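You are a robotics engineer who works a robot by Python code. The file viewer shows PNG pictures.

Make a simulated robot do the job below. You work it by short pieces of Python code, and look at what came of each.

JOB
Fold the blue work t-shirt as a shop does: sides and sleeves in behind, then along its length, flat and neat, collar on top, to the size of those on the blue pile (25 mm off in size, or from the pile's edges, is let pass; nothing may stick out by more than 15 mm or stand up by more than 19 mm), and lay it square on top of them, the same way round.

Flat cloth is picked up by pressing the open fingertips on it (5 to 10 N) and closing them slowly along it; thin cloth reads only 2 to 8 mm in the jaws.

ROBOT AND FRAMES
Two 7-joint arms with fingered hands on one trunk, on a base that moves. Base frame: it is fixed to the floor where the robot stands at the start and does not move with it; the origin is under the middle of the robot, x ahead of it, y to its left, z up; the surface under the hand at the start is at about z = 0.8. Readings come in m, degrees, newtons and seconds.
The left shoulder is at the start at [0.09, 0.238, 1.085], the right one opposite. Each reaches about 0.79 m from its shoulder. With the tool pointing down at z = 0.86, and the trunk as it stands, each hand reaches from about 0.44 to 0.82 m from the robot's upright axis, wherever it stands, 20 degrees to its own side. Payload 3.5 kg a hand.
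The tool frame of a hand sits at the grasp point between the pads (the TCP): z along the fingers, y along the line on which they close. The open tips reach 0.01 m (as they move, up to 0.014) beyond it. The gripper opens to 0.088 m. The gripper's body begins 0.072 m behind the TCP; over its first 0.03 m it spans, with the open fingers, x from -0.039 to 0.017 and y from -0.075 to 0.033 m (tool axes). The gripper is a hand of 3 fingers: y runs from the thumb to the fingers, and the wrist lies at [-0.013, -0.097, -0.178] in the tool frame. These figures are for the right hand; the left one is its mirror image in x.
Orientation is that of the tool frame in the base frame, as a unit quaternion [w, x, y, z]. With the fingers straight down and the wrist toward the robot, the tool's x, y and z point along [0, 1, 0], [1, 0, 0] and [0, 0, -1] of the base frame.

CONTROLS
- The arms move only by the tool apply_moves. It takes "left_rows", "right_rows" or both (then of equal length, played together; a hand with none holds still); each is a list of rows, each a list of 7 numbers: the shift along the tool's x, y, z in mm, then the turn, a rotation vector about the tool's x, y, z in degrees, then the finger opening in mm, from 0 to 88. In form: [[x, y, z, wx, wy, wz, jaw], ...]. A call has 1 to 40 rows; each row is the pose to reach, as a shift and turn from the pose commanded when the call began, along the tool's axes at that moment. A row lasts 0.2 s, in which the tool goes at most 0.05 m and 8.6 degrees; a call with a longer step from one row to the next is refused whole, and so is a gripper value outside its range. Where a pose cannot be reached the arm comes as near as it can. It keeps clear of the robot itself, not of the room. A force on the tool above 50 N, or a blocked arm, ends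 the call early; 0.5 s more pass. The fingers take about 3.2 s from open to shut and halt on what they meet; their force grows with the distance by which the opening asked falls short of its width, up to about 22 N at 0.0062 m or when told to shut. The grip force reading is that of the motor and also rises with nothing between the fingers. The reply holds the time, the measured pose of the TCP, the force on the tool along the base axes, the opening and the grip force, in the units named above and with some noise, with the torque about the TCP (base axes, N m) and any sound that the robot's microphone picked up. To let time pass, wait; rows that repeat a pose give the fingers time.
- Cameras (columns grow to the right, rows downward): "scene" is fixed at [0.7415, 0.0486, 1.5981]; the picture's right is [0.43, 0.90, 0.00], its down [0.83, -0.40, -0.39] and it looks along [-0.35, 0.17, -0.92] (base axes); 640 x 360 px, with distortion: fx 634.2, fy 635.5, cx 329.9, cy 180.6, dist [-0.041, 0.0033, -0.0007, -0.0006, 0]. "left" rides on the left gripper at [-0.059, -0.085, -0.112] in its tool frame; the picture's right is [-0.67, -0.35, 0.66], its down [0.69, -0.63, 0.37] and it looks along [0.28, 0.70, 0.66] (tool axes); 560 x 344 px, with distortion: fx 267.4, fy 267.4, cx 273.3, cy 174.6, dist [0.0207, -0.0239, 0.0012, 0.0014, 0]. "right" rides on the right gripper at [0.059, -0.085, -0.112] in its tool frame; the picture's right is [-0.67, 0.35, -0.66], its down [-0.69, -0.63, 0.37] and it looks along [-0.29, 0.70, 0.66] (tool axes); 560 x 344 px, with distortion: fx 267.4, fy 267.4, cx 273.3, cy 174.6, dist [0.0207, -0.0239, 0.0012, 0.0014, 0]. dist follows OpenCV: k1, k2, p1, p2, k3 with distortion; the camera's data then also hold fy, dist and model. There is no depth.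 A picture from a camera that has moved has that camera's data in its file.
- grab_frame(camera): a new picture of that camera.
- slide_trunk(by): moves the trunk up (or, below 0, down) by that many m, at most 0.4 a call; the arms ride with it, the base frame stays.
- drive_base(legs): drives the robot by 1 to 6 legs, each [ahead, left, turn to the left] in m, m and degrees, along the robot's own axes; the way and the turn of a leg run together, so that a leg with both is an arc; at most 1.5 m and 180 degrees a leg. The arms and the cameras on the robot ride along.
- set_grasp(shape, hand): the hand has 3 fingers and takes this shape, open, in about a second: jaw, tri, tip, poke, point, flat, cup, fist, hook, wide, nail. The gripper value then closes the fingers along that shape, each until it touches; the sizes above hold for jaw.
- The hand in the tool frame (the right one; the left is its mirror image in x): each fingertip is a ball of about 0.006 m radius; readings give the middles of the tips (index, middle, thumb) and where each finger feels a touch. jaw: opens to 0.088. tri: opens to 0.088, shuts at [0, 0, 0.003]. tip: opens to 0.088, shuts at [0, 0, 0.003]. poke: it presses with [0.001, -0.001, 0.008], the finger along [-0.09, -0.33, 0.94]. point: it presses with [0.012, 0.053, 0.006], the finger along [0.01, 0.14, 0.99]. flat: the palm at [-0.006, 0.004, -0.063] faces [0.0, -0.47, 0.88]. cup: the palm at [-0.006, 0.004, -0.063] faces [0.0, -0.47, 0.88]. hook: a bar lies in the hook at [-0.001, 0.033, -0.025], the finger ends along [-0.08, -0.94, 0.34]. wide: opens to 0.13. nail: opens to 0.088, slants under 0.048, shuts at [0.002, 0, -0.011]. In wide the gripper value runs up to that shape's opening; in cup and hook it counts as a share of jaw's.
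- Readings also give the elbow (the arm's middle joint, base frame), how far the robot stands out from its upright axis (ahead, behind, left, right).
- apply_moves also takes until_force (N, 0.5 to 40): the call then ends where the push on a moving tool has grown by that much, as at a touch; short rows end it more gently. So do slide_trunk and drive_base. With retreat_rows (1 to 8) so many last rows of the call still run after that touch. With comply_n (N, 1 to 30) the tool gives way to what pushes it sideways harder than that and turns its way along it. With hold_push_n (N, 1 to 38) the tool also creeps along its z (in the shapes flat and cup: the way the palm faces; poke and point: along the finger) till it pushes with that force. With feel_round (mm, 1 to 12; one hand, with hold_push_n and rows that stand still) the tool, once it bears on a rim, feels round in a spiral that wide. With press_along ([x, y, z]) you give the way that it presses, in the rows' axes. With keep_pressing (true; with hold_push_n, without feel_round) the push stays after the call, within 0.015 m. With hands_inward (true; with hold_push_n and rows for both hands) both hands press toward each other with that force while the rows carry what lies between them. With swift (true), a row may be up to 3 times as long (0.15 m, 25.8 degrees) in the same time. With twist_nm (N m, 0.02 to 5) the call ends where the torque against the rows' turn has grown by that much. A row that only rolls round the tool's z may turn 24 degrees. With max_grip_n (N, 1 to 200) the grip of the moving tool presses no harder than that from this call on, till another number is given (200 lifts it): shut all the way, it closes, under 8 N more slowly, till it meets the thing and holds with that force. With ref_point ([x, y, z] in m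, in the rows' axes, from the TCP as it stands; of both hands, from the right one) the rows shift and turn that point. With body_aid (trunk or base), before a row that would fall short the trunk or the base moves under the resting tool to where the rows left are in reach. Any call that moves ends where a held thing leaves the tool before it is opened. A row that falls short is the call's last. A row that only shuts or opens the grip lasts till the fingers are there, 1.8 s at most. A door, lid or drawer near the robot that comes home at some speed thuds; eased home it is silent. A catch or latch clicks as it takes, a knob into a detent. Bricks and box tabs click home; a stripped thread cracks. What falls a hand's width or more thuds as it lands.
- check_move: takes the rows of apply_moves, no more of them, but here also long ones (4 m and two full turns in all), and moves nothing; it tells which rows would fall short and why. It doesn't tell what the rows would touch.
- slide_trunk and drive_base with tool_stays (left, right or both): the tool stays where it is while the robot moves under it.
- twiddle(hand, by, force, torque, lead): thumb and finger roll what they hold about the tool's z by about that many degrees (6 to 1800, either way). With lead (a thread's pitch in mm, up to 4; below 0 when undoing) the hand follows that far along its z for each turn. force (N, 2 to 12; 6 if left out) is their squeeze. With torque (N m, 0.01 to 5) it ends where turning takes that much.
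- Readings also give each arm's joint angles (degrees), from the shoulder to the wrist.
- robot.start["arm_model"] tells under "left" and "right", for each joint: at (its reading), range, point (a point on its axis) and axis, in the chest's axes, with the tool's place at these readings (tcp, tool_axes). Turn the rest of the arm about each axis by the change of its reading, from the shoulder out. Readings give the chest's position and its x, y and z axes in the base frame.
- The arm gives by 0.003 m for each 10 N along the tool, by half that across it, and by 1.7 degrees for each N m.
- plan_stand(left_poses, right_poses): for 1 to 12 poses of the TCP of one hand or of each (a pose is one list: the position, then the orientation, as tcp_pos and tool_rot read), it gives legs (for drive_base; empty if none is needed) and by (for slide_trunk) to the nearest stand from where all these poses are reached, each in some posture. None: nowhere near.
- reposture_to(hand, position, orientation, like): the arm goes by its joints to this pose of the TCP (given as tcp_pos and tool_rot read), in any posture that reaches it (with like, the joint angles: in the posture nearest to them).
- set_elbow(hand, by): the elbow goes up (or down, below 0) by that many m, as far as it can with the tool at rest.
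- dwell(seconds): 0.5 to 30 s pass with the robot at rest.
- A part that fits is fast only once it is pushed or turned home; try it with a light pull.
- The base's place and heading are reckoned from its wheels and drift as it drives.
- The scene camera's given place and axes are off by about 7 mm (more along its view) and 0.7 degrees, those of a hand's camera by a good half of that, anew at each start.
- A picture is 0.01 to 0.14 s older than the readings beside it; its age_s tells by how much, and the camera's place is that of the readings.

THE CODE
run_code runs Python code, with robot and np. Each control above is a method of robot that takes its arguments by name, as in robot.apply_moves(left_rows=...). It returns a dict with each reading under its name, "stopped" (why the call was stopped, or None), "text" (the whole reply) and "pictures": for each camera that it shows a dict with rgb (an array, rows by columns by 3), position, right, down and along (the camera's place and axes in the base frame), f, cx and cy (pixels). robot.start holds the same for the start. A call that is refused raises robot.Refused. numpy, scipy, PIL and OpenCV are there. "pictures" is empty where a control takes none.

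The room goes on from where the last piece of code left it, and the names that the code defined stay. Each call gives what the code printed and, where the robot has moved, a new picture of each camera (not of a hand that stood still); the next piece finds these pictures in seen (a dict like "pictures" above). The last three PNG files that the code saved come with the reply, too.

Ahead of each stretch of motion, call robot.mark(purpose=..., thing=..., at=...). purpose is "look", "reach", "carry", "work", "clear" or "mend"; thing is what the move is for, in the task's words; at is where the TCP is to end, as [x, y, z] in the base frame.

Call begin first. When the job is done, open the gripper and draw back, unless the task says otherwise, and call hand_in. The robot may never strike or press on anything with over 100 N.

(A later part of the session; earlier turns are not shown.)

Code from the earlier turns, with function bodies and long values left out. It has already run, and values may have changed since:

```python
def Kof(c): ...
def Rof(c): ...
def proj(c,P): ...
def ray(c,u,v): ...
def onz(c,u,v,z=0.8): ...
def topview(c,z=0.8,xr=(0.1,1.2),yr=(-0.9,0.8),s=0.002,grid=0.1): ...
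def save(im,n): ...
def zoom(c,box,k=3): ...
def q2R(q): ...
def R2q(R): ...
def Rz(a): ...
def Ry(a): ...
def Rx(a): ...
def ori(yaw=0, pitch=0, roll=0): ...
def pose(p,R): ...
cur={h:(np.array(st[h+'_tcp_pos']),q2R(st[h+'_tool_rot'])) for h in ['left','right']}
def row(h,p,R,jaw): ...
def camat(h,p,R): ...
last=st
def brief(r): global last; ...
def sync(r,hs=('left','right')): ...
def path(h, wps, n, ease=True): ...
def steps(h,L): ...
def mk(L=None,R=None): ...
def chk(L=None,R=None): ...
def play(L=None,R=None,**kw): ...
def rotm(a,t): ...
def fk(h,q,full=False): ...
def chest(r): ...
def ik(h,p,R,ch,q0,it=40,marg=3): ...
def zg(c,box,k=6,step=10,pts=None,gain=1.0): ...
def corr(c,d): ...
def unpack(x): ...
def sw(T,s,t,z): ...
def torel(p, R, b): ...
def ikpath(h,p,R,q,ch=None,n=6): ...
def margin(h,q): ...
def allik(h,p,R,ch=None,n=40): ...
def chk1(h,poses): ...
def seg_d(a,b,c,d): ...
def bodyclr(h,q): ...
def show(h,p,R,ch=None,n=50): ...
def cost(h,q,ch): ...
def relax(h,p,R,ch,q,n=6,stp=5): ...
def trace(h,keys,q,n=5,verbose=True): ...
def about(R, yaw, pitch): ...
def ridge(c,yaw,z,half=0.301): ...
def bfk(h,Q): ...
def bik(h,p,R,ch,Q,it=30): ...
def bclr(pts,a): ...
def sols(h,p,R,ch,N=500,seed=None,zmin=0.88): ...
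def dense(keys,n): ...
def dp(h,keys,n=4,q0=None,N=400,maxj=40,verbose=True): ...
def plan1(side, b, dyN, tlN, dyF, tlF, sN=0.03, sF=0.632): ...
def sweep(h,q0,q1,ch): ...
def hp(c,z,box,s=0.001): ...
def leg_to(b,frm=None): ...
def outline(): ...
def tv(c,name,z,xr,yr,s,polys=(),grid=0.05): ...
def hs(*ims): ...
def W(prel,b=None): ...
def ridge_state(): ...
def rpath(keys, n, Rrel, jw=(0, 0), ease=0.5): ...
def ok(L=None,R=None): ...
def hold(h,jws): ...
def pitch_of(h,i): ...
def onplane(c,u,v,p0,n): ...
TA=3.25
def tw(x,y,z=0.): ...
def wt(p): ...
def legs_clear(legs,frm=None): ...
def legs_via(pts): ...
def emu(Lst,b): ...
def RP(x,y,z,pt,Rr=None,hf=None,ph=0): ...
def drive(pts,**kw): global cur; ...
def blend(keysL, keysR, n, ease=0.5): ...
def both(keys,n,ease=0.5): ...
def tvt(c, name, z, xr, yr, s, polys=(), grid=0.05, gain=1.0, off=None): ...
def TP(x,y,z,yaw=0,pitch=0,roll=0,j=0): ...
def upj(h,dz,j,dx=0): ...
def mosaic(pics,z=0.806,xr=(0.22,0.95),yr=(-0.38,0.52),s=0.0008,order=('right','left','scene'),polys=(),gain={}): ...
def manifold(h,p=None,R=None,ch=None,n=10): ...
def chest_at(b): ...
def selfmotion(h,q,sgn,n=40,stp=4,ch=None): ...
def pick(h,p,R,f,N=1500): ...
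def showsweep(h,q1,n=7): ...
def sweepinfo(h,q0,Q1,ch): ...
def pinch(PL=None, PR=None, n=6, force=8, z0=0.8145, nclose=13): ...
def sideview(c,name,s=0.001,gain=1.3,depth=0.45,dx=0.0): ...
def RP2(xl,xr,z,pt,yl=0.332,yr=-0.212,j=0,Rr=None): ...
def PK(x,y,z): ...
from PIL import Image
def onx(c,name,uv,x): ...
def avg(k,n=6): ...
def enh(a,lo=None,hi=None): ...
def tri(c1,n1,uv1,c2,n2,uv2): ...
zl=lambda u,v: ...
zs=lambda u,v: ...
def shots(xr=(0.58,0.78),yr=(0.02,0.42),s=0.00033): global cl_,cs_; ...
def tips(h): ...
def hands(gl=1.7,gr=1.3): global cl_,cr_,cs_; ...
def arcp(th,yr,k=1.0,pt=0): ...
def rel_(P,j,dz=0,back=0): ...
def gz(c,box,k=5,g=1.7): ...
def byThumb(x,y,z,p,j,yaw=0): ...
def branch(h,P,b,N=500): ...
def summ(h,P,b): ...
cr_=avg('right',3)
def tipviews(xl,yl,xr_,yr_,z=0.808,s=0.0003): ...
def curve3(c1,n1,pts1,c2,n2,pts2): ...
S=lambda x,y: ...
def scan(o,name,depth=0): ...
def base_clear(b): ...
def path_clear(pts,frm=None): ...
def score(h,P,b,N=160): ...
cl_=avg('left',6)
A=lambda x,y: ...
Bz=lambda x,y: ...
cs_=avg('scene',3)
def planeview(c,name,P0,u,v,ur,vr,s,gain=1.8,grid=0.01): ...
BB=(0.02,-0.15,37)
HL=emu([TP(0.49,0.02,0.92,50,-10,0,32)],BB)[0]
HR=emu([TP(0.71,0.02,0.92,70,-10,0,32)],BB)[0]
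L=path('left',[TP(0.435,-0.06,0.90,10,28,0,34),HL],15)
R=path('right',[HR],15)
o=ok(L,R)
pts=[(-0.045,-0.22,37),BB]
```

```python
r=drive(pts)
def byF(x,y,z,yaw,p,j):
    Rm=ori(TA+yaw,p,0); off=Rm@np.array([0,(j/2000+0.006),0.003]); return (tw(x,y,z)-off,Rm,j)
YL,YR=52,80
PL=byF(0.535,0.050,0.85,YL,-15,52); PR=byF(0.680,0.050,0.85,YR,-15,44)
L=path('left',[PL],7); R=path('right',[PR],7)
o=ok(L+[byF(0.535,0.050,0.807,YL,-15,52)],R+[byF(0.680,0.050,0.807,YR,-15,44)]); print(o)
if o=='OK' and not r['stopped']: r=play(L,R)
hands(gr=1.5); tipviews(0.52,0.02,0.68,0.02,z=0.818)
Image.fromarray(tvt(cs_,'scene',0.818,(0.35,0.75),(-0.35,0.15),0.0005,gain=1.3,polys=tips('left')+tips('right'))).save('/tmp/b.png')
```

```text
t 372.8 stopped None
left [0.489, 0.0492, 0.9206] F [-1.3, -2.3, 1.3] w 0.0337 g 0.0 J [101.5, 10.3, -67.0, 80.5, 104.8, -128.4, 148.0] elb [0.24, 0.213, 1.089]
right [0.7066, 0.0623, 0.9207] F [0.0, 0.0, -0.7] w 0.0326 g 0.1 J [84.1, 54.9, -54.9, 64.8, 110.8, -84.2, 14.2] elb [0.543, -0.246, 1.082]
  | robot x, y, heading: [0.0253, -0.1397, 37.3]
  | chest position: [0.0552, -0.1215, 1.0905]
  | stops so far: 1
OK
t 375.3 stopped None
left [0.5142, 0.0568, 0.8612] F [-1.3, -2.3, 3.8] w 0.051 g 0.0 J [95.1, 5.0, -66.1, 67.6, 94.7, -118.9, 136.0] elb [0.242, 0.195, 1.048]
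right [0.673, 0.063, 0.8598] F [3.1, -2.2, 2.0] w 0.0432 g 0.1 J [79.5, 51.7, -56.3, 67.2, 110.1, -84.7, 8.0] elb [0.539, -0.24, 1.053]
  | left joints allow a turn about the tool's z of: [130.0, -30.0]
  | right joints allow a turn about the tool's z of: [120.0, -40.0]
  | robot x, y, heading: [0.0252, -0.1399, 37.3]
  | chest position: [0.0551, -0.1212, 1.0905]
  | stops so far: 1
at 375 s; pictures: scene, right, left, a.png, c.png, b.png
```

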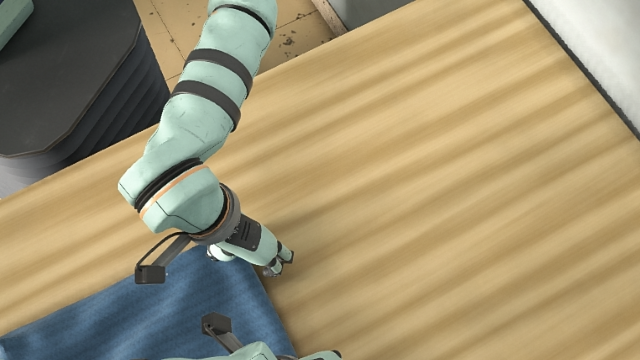

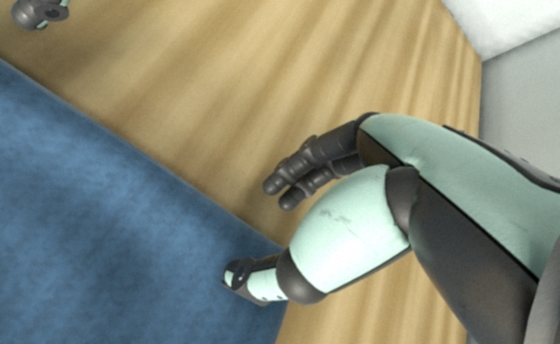

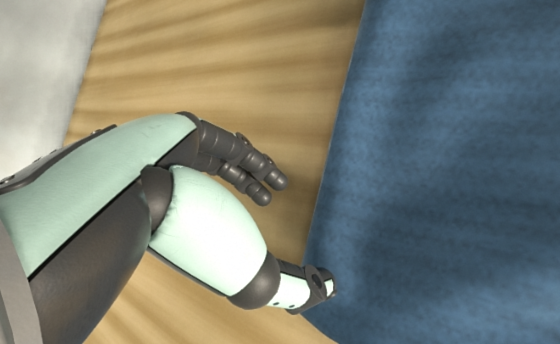

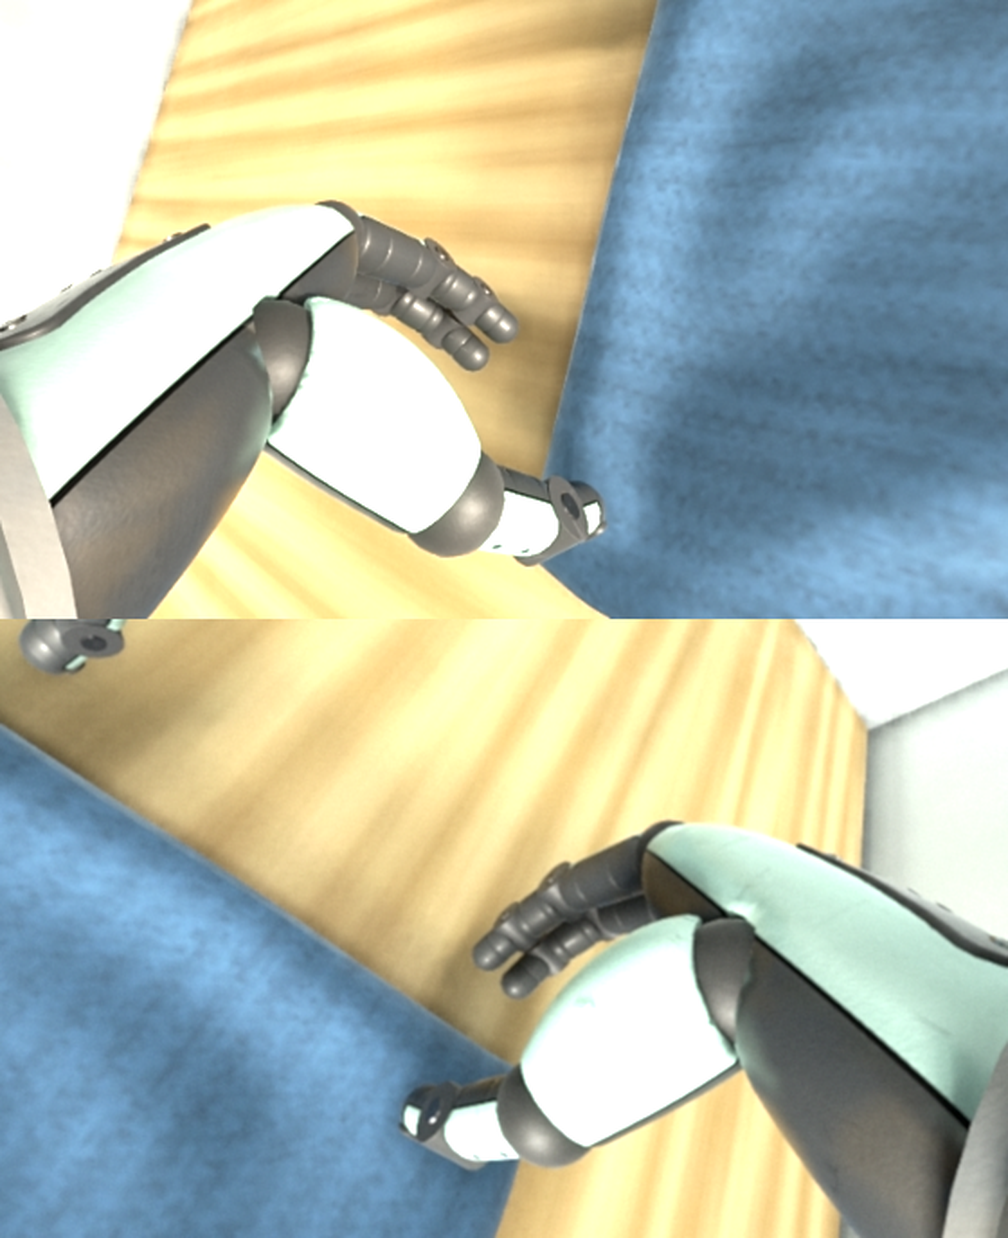

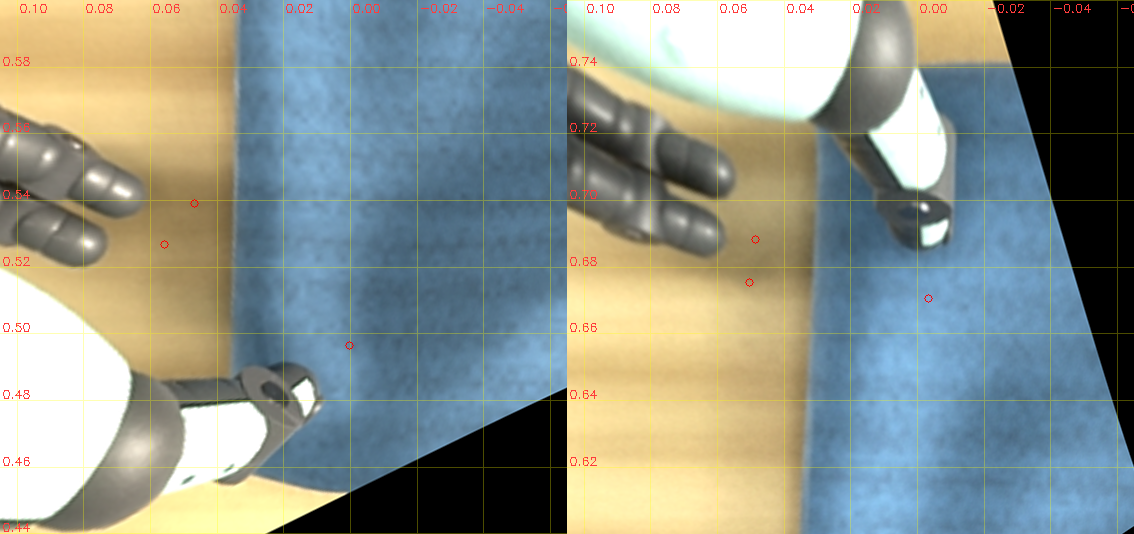

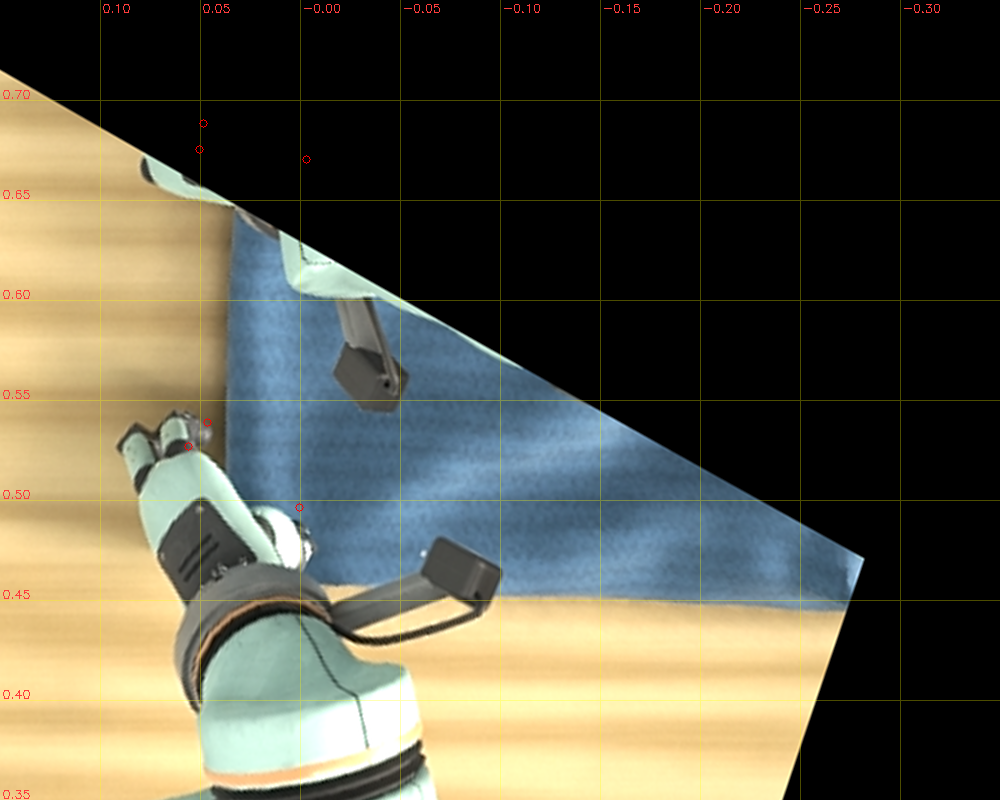

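```python
YL=62
GL=TP(0.520,0.013,0.814,YL,-12); GR=TP(0.677,0.009,0.814,YR,-12)
for yl,pt,y in [(52,25,-0.04),(45,25,-0.04),(45,10,-0.04),(45,35,0.0),(40,35,-0.06)]:
    kk=[(GL,GR),(TP(0.520,0.0,0.90,58,0),TP(0.677,-0.004,0.90,78,0)),(TP(0.520,y/2,1.03,(yl+58)/2,pt/2),TP(0.677,y/2-0.004,1.03,76,pt/2)),(TP(0.520,y,1.18,yl,pt),TP(0.677,y-0.004,1.18,75,pt))]
    L,R=both(kk,30); print(yl,pt,y,ok(L,R))
b=tuple(last['robot x, y, heading'])
manifold('left',*kk[-1][0][:2],n=6); manifold('right',*kk[-1][1][:2],n=6)
```

```text
52 25 -0.04 left (row 18: the arm would meet the robot's body; short by 0.018 m and 2.0 degr
45 25 -0.04 left (row 19: the arm would meet the robot's body; short by 0.016 m and 2.0 degr
45 10 -0.04 left (row 20: the arm would meet the robot's body; short by 0.008 m and 0.0 degr
45 35 0.0 left (row 30: the arm would meet the robot's body; short by 0.004 m and 0.0 degr
40 35 -0.06 left (row 18: the arm would meet the robot's body; short by 0.018 m and 3.0 degr
   [ 164.    5. -104.   72.  114.  -96.  134.] [0.17 0.03 1.33] 6
   [ 148.    6.  -83.   72.  104. -120.  141.] [0.21 0.08 1.29] 22
   [ 136.    2.  -68.   72.   96. -138.  145.] [0.24 0.1  1.24] 25
   [ 127.   -3.  -55.   72.   89. -152.  146.] [0.25 0.1  1.19] 12
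   [ 118.  -10.  -42.   71.   76. -161.  141.] [0.26 0.09 1.15] 3
   [ 109.  -22.  -27.   71.   42. -154.  118.] [0.26 0.05 1.1 ] 1
   [ -10.  144.    9.   84. -129.  -46.  -75.] [ 0.42 -0.37  1.31] 3
   [ -20.  132.   33.   83. -162.  -39.  -55.] [ 0.44 -0.4   1.26] 2
   [ 98.  96. -66.  92. 149. -44. -19.] [ 0.49 -0.43  1.19] 15
   [ 70.  86. -24.  91. 132. -58.  -3.] [ 0.51 -0.41  1.13] 32
   [ 63.  71.  -2.  90. 119. -77.   9.] [ 0.53 -0.37  1.07] 45
   [  72.   38.   29.   91.  107. -125.   25.] [ 0.53 -0.22  1.01] 39
at 375 s; pictures: scene
```

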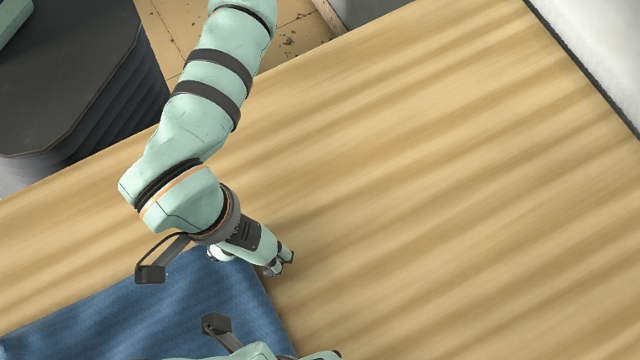

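```python
def BAR(x,y,z,phi,pt,half=0.0785,tw_l=0,tw_r=0,j=0,roll=0):
    # packet held by its fold: centre, turn about z (0 as it lies, -90 as on the pile), pitch about the fold line
    out=[]
    for sg,yw,t in ((-1,YL,tw_l),(1,YR,tw_r)):
        R0_=Rx(12)@ori(yw+t,-12,0) if False else ori(yw+t,-12,0)
        Rm=Rz(TA+phi)@Rx(pt+12)@R0_
        p=tw(x,y,z)+Rz(TA+phi)@np.array([sg*half,0,0])+[0,0,sg*roll]
        out.append((p,Rm,j))
    return tuple(out)
print(BAR(0.6,0,0.8,0,30)[1][1][:,2],BAR(0.6,0,0.8,-90,30)[1][1][:,2])
for y,pt,t in [(0.08,20,-10),(0.12,25,-10),(0.06,15,-15)]:
    kk=[BAR(0.5985,0.011,0.814,0,-12),BAR(0.5985,0.02,0.90,0,0,tw_l=t/2),BAR(0.595,y*0.6,1.03,-3,pt/2,tw_l=t),BAR(0.585,y,1.17,-10,pt,tw_l=t),BAR(0.53,0.16,1.19,-30,30,tw_l=t/2),BAR(0.48,0.2,1.19,-53,35)]
    L,R=both(kk,40); print(y,pt,t,ok(L,R))
BP=(0.165,-0.575,3.5)
print(base_clear(BP),wt(np.array([*BP[:2],0])))
for x,z,pt in [(0.84,1.17,40),(0.80,1.15,40),(0.66,1.0,35),(0.55,0.89,30),(0.49,0.85,25),(0.49,0.85,10)]:
    K=BAR(x,-0.517,z,-89,pt); print(x,z,pt,'L',summ('left',K[0],BP)); print('             R',summ('right',K[1],BP))
```

```text
[-0.06452489  0.49949258 -0.86391186] [ 0.49949258  0.06452489 -0.86391186]
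0.08 20 -10 OK
0.12 25 -10 OK
0.06 15 -15 OK
0.04052013432116855 [ 0.13213627 -0.58342952  0.        ]
0.84 1.17 40 L m10/56 [ 94 -13  46  89  11 -93 -23] el[ 0.51 -0.46  1.04]
             R m29/58 [ 90   6 -13  75  15 -96  71] el[ 0.56 -0.72  1.04]
0.8 1.15 40 L m44/44 [ 78  42 -20 100  55 -90  40] el[ 0.51 -0.2   1.04]
             R m41/55 [  88   18  -29   88   33 -108   90] el[ 0.57 -0.78  1.04]
0.66 1.0 35 L m7/8 [ 64  64 -42 137  50 -93  77] el[ 0.43 -0.11  1.03]
             R m22/24 [  86   34  -64  122   64 -141  148] el[ 0.57 -0.85  1.04]
0.55 0.89 30 L none
             R m2/13 [ 103   26  -99  133   98 -162 -149] el[ 0.58 -0.79  1.1 ]
0.49 0.85 25 L none
             R m1/10 [ 108   15 -108  136  111 -163 -129] el[ 0.56 -0.73  1.11]
0.49 0.85 10 L none
             R m5/11 [  90   26  -88  136  106 -159 -158] el[ 0.57 -0.81  1.04]
at 375 s; pictures: scene
```

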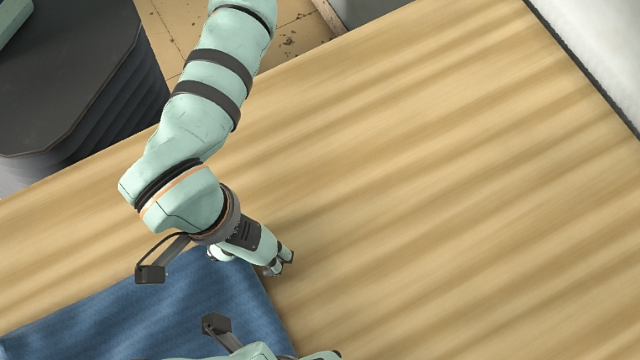

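```python
def gripseq(xf0,yf0,xf1,yf1,yaw,j0,zf=0.8072):
    out=[byF(xf0,yf0,0.835,yaw,-15,j0),byF(xf0,yf0,0.82,yaw,-15,j0),byF(xf0,yf0,0.811,yaw,-15,j0),byF(xf0,yf0,zf,yaw,-14,j0)]
    for t in np.linspace(0,1,14)[1:]:
        out.append(byF(xf0+(xf1-xf0)*min(1,t*1.15),yf0+(yf1-yf0)*min(1,t*1.15),zf+0.002*max(0,(t-0.7)/0.3),yaw,-14+2*t-4*np.sin(np.pi*t)*0,j0*(1-t)))
    return out+[out[-1],out[-1]]
L=gripseq(0.541,0.047,0.523,0.017,YL,48); R=gripseq(0.683,0.042,0.678,0.013,YR,44)
L=[byF(0.538,0.048,0.845,57,-15,50)]+L; R=[byF(0.681,0.046,0.845,YR,-15,44)]+R
for X in (L,R):
    print(np.round([wt(p+Rm@np.array([0,-(j/2000+0.0065),0.003])) for p,Rm,j in X[4::3]],3).tolist())
o=ok(L,R); print(o,steps('left',L))
if o=='OK': r=play(L,R)
hands(gr=1.5)
Image.fromarray(tvt(cs_,'scene',0.818,(0.35,0.75),(-0.35,0.15),0.0005,gain=1.3)).save('/tmp/b.png')
print(wt(cur['left'][0]),wt(cur['right'][0]))
```

```text
[[0.513, -0.005, 0.822], [0.514, -0.003, 0.819], [0.514, -0.002, 0.816], [0.514, -0.0, 0.813], [0.516, 0.003, 0.812], [0.517, 0.006, 0.812]]
[[0.673, -0.012, 0.821], [0.674, -0.01, 0.818], [0.674, -0.008, 0.815], [0.675, -0.006, 0.813], [0.675, -0.002, 0.812], [0.676, 0.001, 0.812]]
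OK (np.float64(0.015000000000000013), np.float64(4.999999999999991))
t 379.8 stopped None
left [0.518, 0.0427, 0.8144] F [0.8, 0.2, 7.0] w 0.0075 g 21.9 J [93.3, -1.8, -70.7, 59.4, 90.0, -116.8, 145.3] elb [0.247, 0.162, 1.029]
right [0.675, 0.0465, 0.8151] F [1.2, -1.1, 4.2] w 0.0105 g 22.4 J [72.1, 52.9, -54.2, 69.5, 105.9, -76.6, 2.5] elb [0.536, -0.263, 1.026]
  | left joints allow a turn about the tool's z of: [140.0, -10.0]
  | right joints allow a turn about the tool's z of: [110.0, -40.0]
  | robot x, y, heading: [0.0252, -0.1399, 37.3]
  | chest position: [0.0538, -0.122, 1.0906]
  | stops so far: 1
[0.52053755 0.01236881 0.81338191] [0.67708919 0.00783454 0.81338191]
at 382 s; pictures: scene, right, left, a.png, b.png
```

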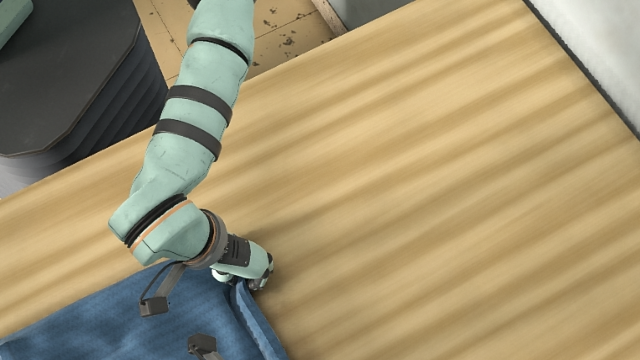

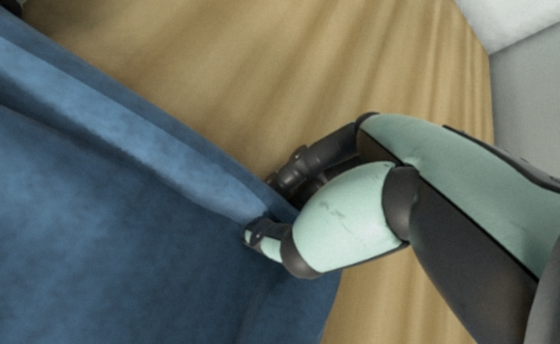

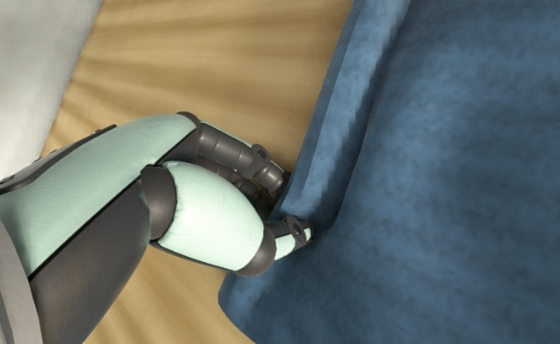

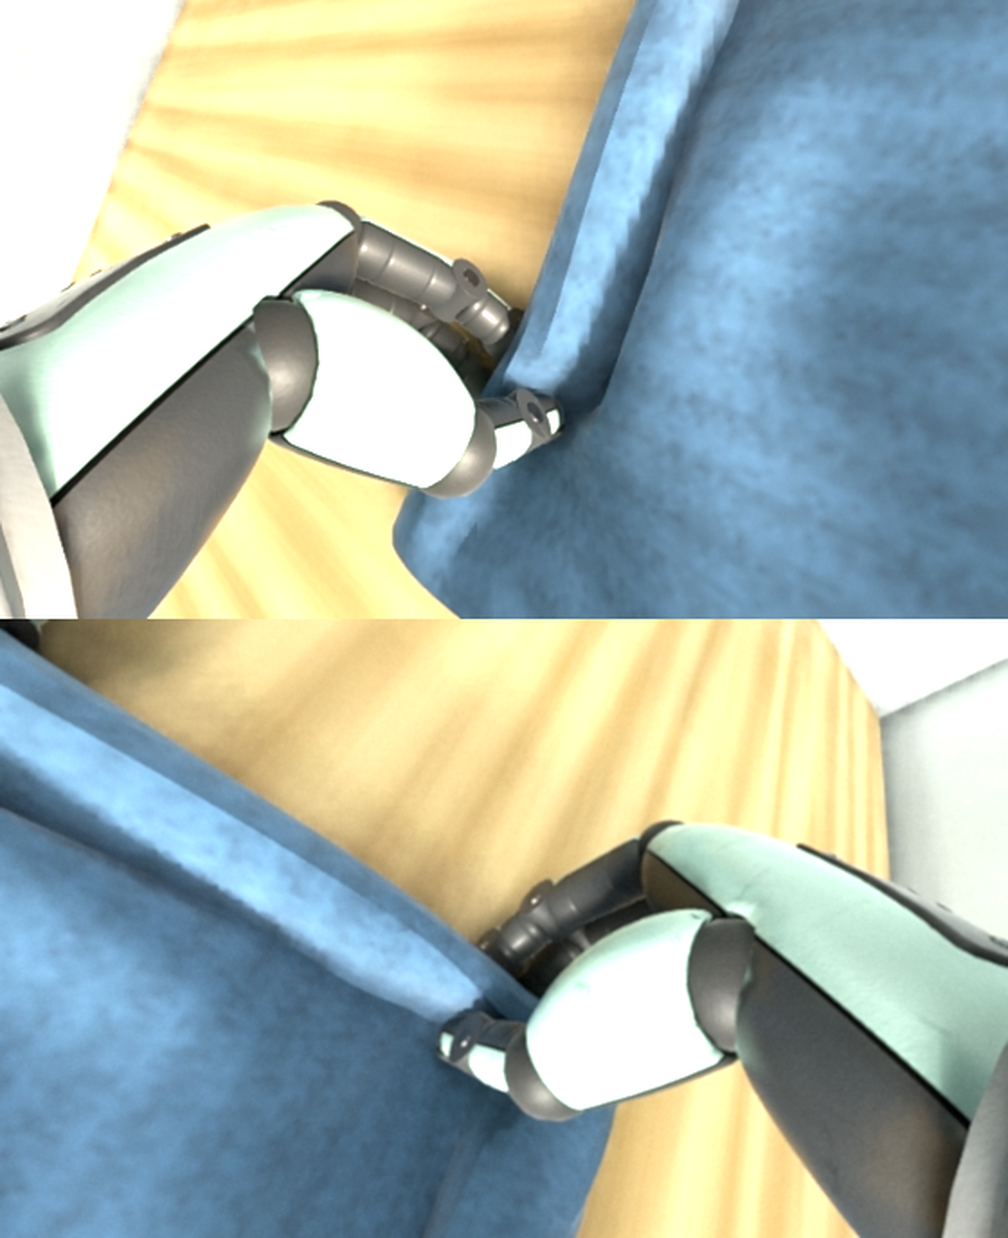

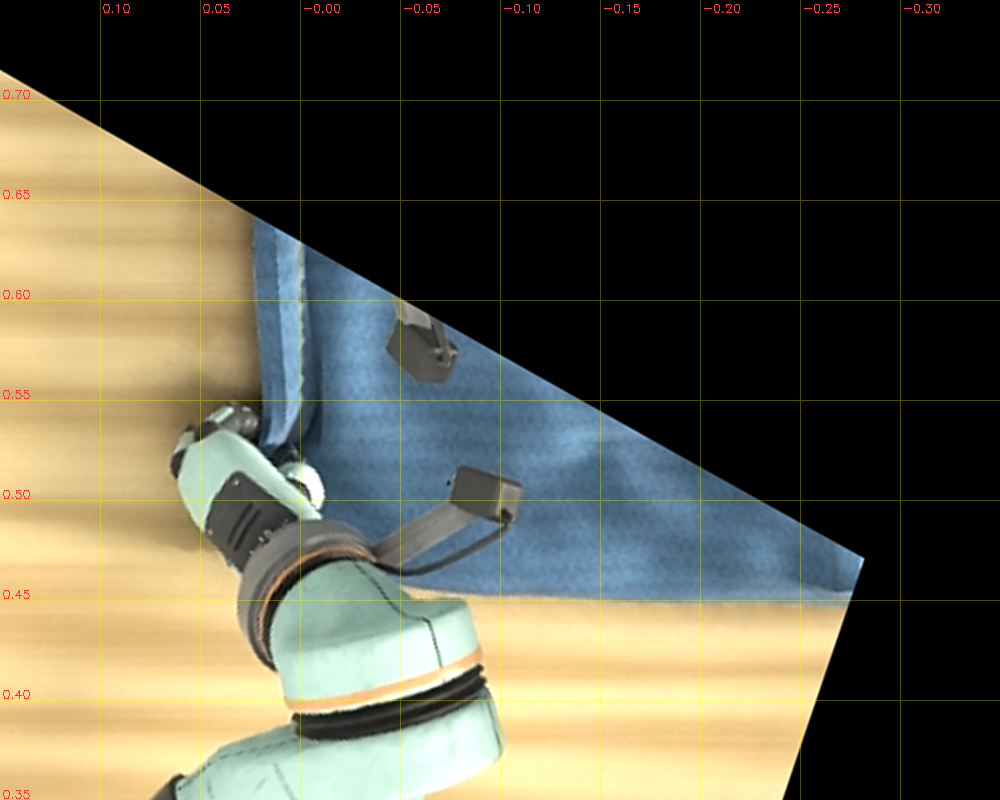

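```python
robot.mark(purpose='carry',thing='folded blue work t-shirt',at=list(map(float,tw(0.49,-0.595,0.855))))
HF=0.0778
kk=[BAR(0.5987,0.011,0.835,0,-10,HF),BAR(0.5985,0.012,0.90,0,0,HF,tw_l=-3),BAR(0.597,0.03,0.99,-1,8,HF,tw_l=-8),BAR(0.594,0.055,1.07,-4,13,HF,tw_l=-10)]
L,R=both(kk,18); o=ok(L,R); print(o,steps('left',L))
if o=='OK': r=play(L,R)
hands(gr=1.5)
Image.fromarray(np.clip(cs_['rgb']*1.4,0,255).astype(np.uint8)).resize((1280,720),Image.LANCZOS).save('/tmp/b.png')
```

```text
OK (np.float64(0.018770702552116394), np.float64(2.423538674869834))
t 385.7 stopped None
left [0.5118, 0.091, 1.0694] F [1.7, -0.3, 0.7] w 0.0061 g 21.9 J [127.6, 9.0, -77.4, 63.4, 119.9, -137.8, 136.6] elb [0.238, 0.156, 1.213]
right [0.6673, 0.0874, 1.0702] F [-0.3, 0.1, -1.5] w 0.0068 g 22.2 J [86.1, 63.5, -43.0, 77.8, 119.1, -76.4, 12.9] elb [0.543, -0.287, 1.114]
  | left joints allow a turn about the tool's z of: [120.0, 0.0]
  | right joints allow a turn about the tool's z of: [130.0, -50.0]
  | robot x, y, heading: [0.0252, -0.1399, 37.3]
  | chest position: [0.0551, -0.1216, 1.0904]
  | stops so far: 1
at 386 s; pictures: scene, right, left, a.png, b.png
```

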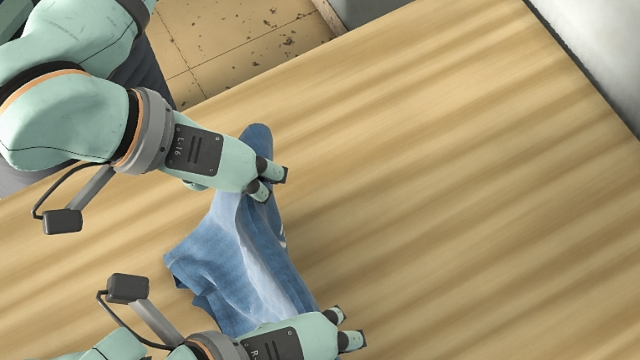

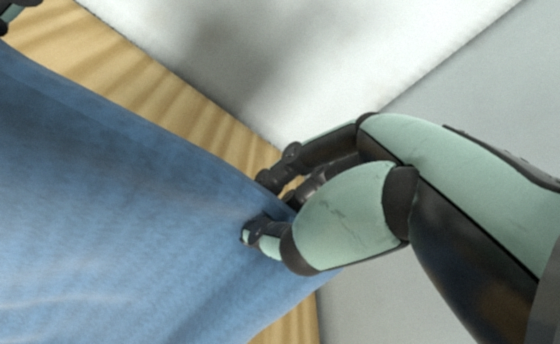

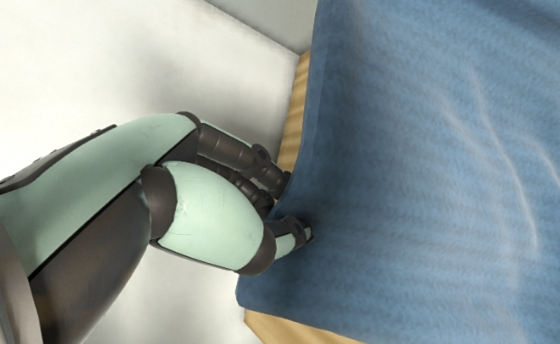

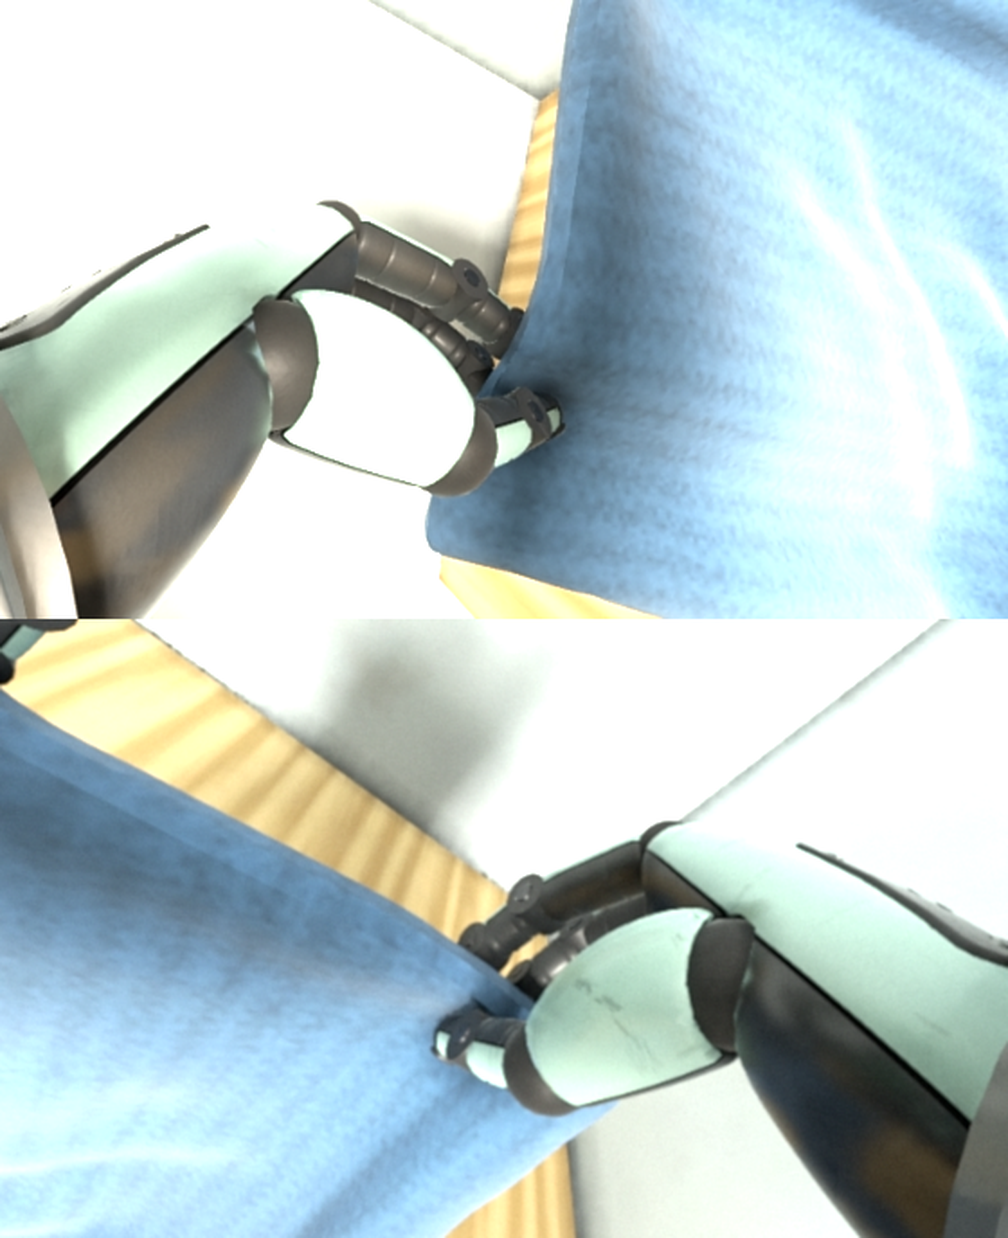

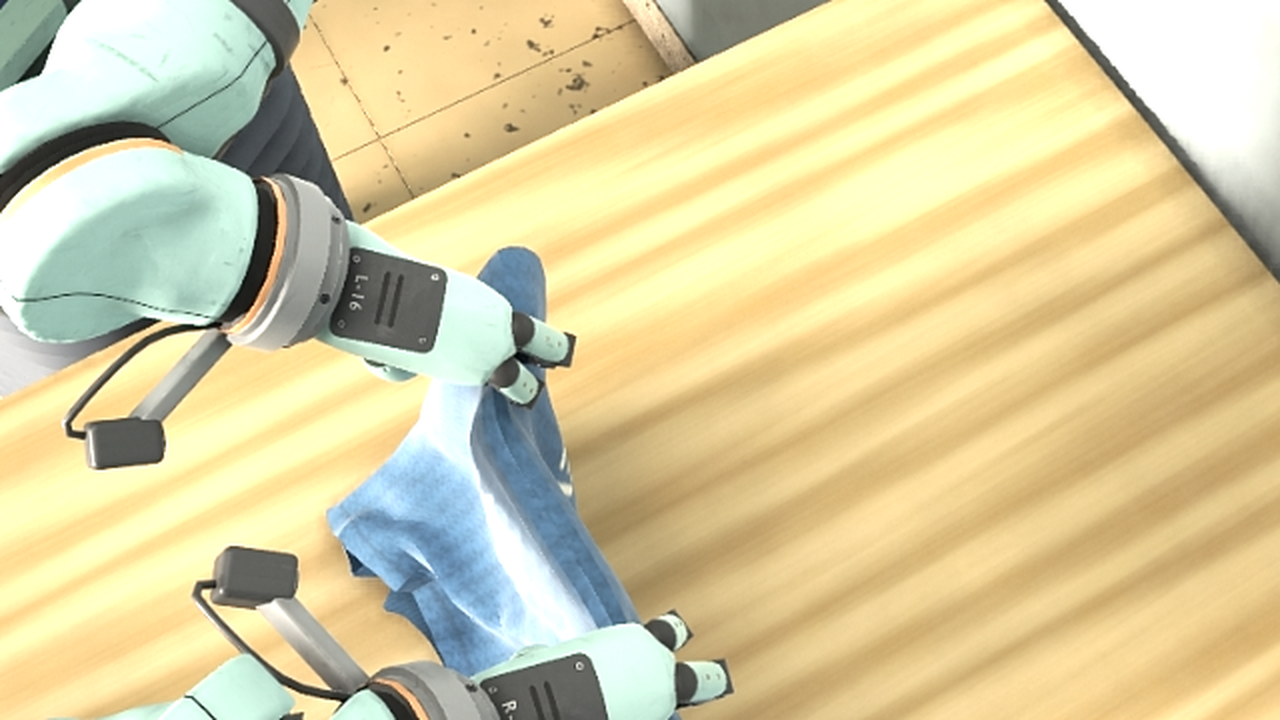

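```python
kk=[BAR(0.588,0.085,1.14,-9,20,HF,tw_l=-8),BAR(0.565,0.12,1.18,-20,27,HF,tw_l=0,tw_r=2),BAR(0.53,0.16,1.19,-38,33,HF,tw_l=10,tw_r=5),BAR(0.497,0.183,1.19,-55.5,35,HF,tw_l=18,tw_r=8)]
L,R=both(kk,20); o=ok(L,R); print(o,steps('left',L),steps('right',R))
if o=='OK': r=play(L,R)
hands(gr=1.5)
Image.fromarray(np.clip(cs_['rgb']*1.4,0,255).astype(np.uint8)).resize((1280,720),Image.LANCZOS).save('/tmp/b.png')
```

```text
OK (np.float64(0.01782877747546327), np.float64(3.0788859321269197)) (np.float64(0.014398558334916937), np.float64(3.7772656434695397))
t 391.2 stopped None
left [0.4369, 0.2741, 1.1885] F [0.7, -1.4, 2.8] w 0.0051 g 21.8 J [106.7, 55.9, -52.9, 112.7, 77.3, -107.8, 97.5] elb [0.082, 0.365, 1.185]
right [0.5332, 0.15, 1.1889] F [-0.1, -0.4, -1.0] w 0.0027 g 22.1 J [112.8, 56.0, -61.0, 111.9, 78.7, -109.4, 114.1] elb [0.52, -0.22, 1.209]
  | left joints allow a turn about the tool's z of: [140.0, -50.0]
  | right joints allow a turn about the tool's z of: [40.0, -160.0]
  | robot x, y, heading: [0.0252, -0.1399, 37.3]
  | chest position: [0.0541, -0.1201, 1.0898]
  | stops so far: 1
at 392 s; pictures: scene, right, left, a.png, b.png
```

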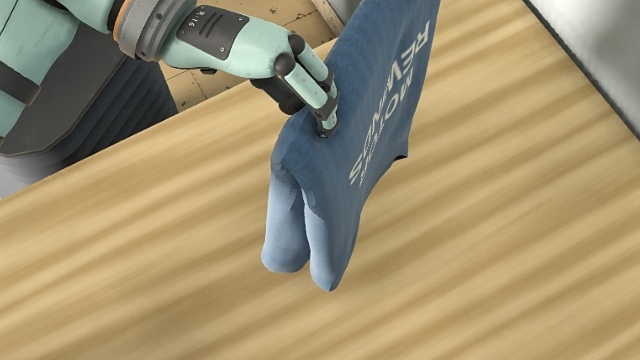

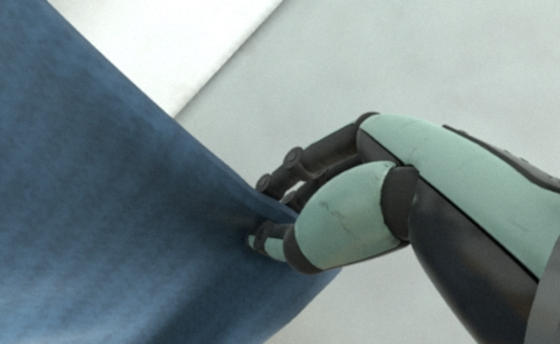

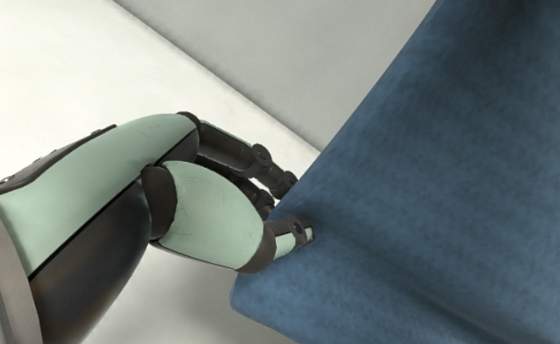

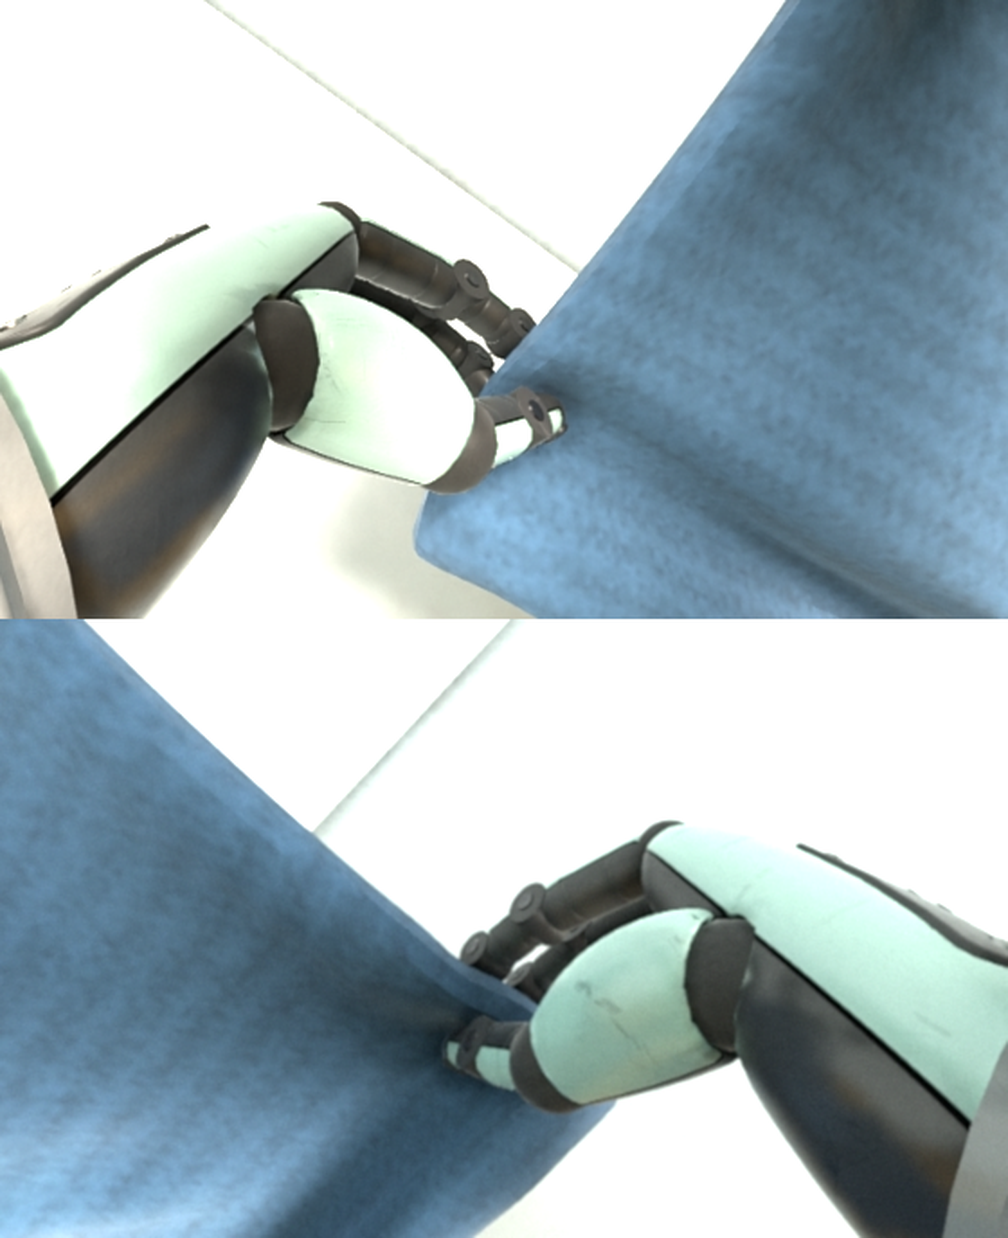

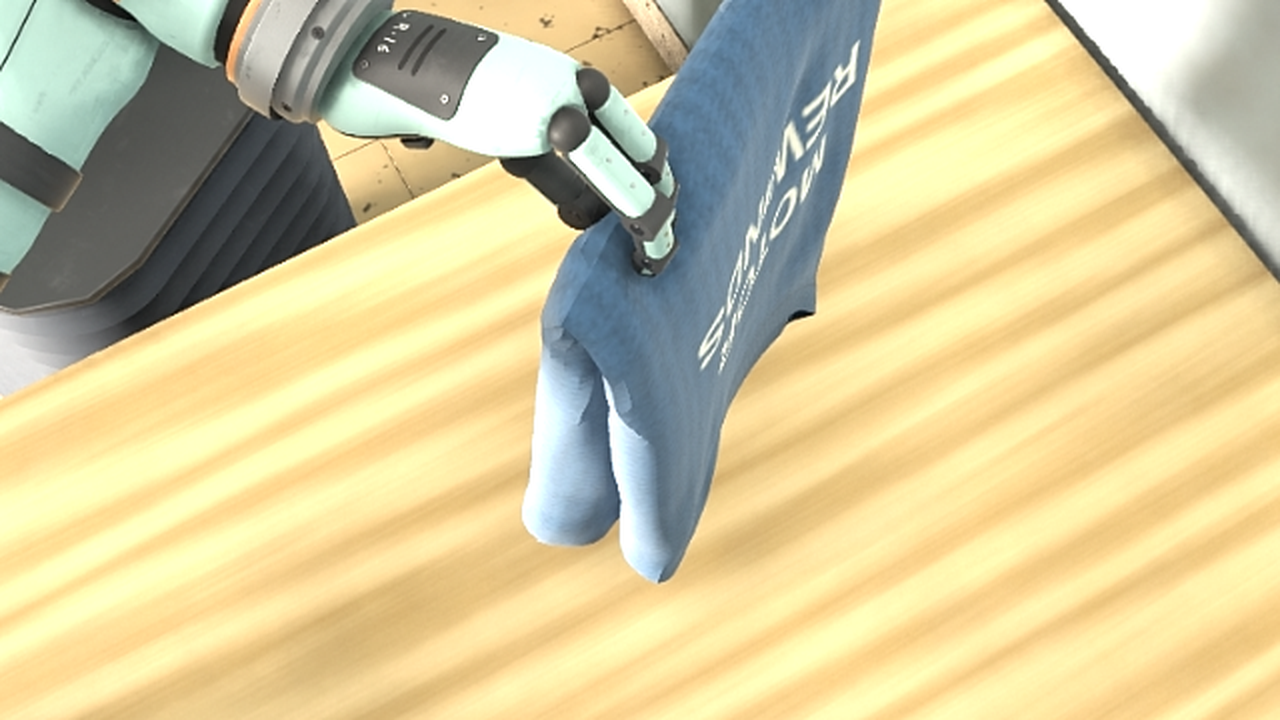

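```python
a=wt(cur['left'][0]); b_=wt(cur['right'][0]); c=(a+b_)/2; u=(a-b_)/np.linalg.norm(a-b_); n=np.array([u[1],-u[0],0])
ims=[planeview(cs_,'scene',(c[0]+n[0]*d,c[1]+n[1]*d,0),u,(0,0,1),(-0.2,0.2),(0.8,1.25),0.0007,gain=1.4,grid=0.05) for d in (0.03,0.0)]
Image.fromarray(np.hstack(ims)).save('/tmp/a.png')
Image.fromarray(tvt(cs_,'scene',0.87,(0.35,0.75),(-0.1,0.45),0.0005,gain=1.3,polys=[np.array([c+u*0.137,c-u*0.137])])).save('/tmp/b.png')
print(last['right_fingertips'],last['left_fingertips'])
```

```text
[[0.0084, 0.0067, 0.0031], [-0.0099, 0.0108, 0.0043], [-0.0023, -0.0071, 0.0024]] [[-0.0093, 0.0081, 0.0033], [0.0073, 0.0088, 0.0035], [-0.0042, -0.0059, 0.0015]]
at 392 s; pictures: a.png, b.png
```

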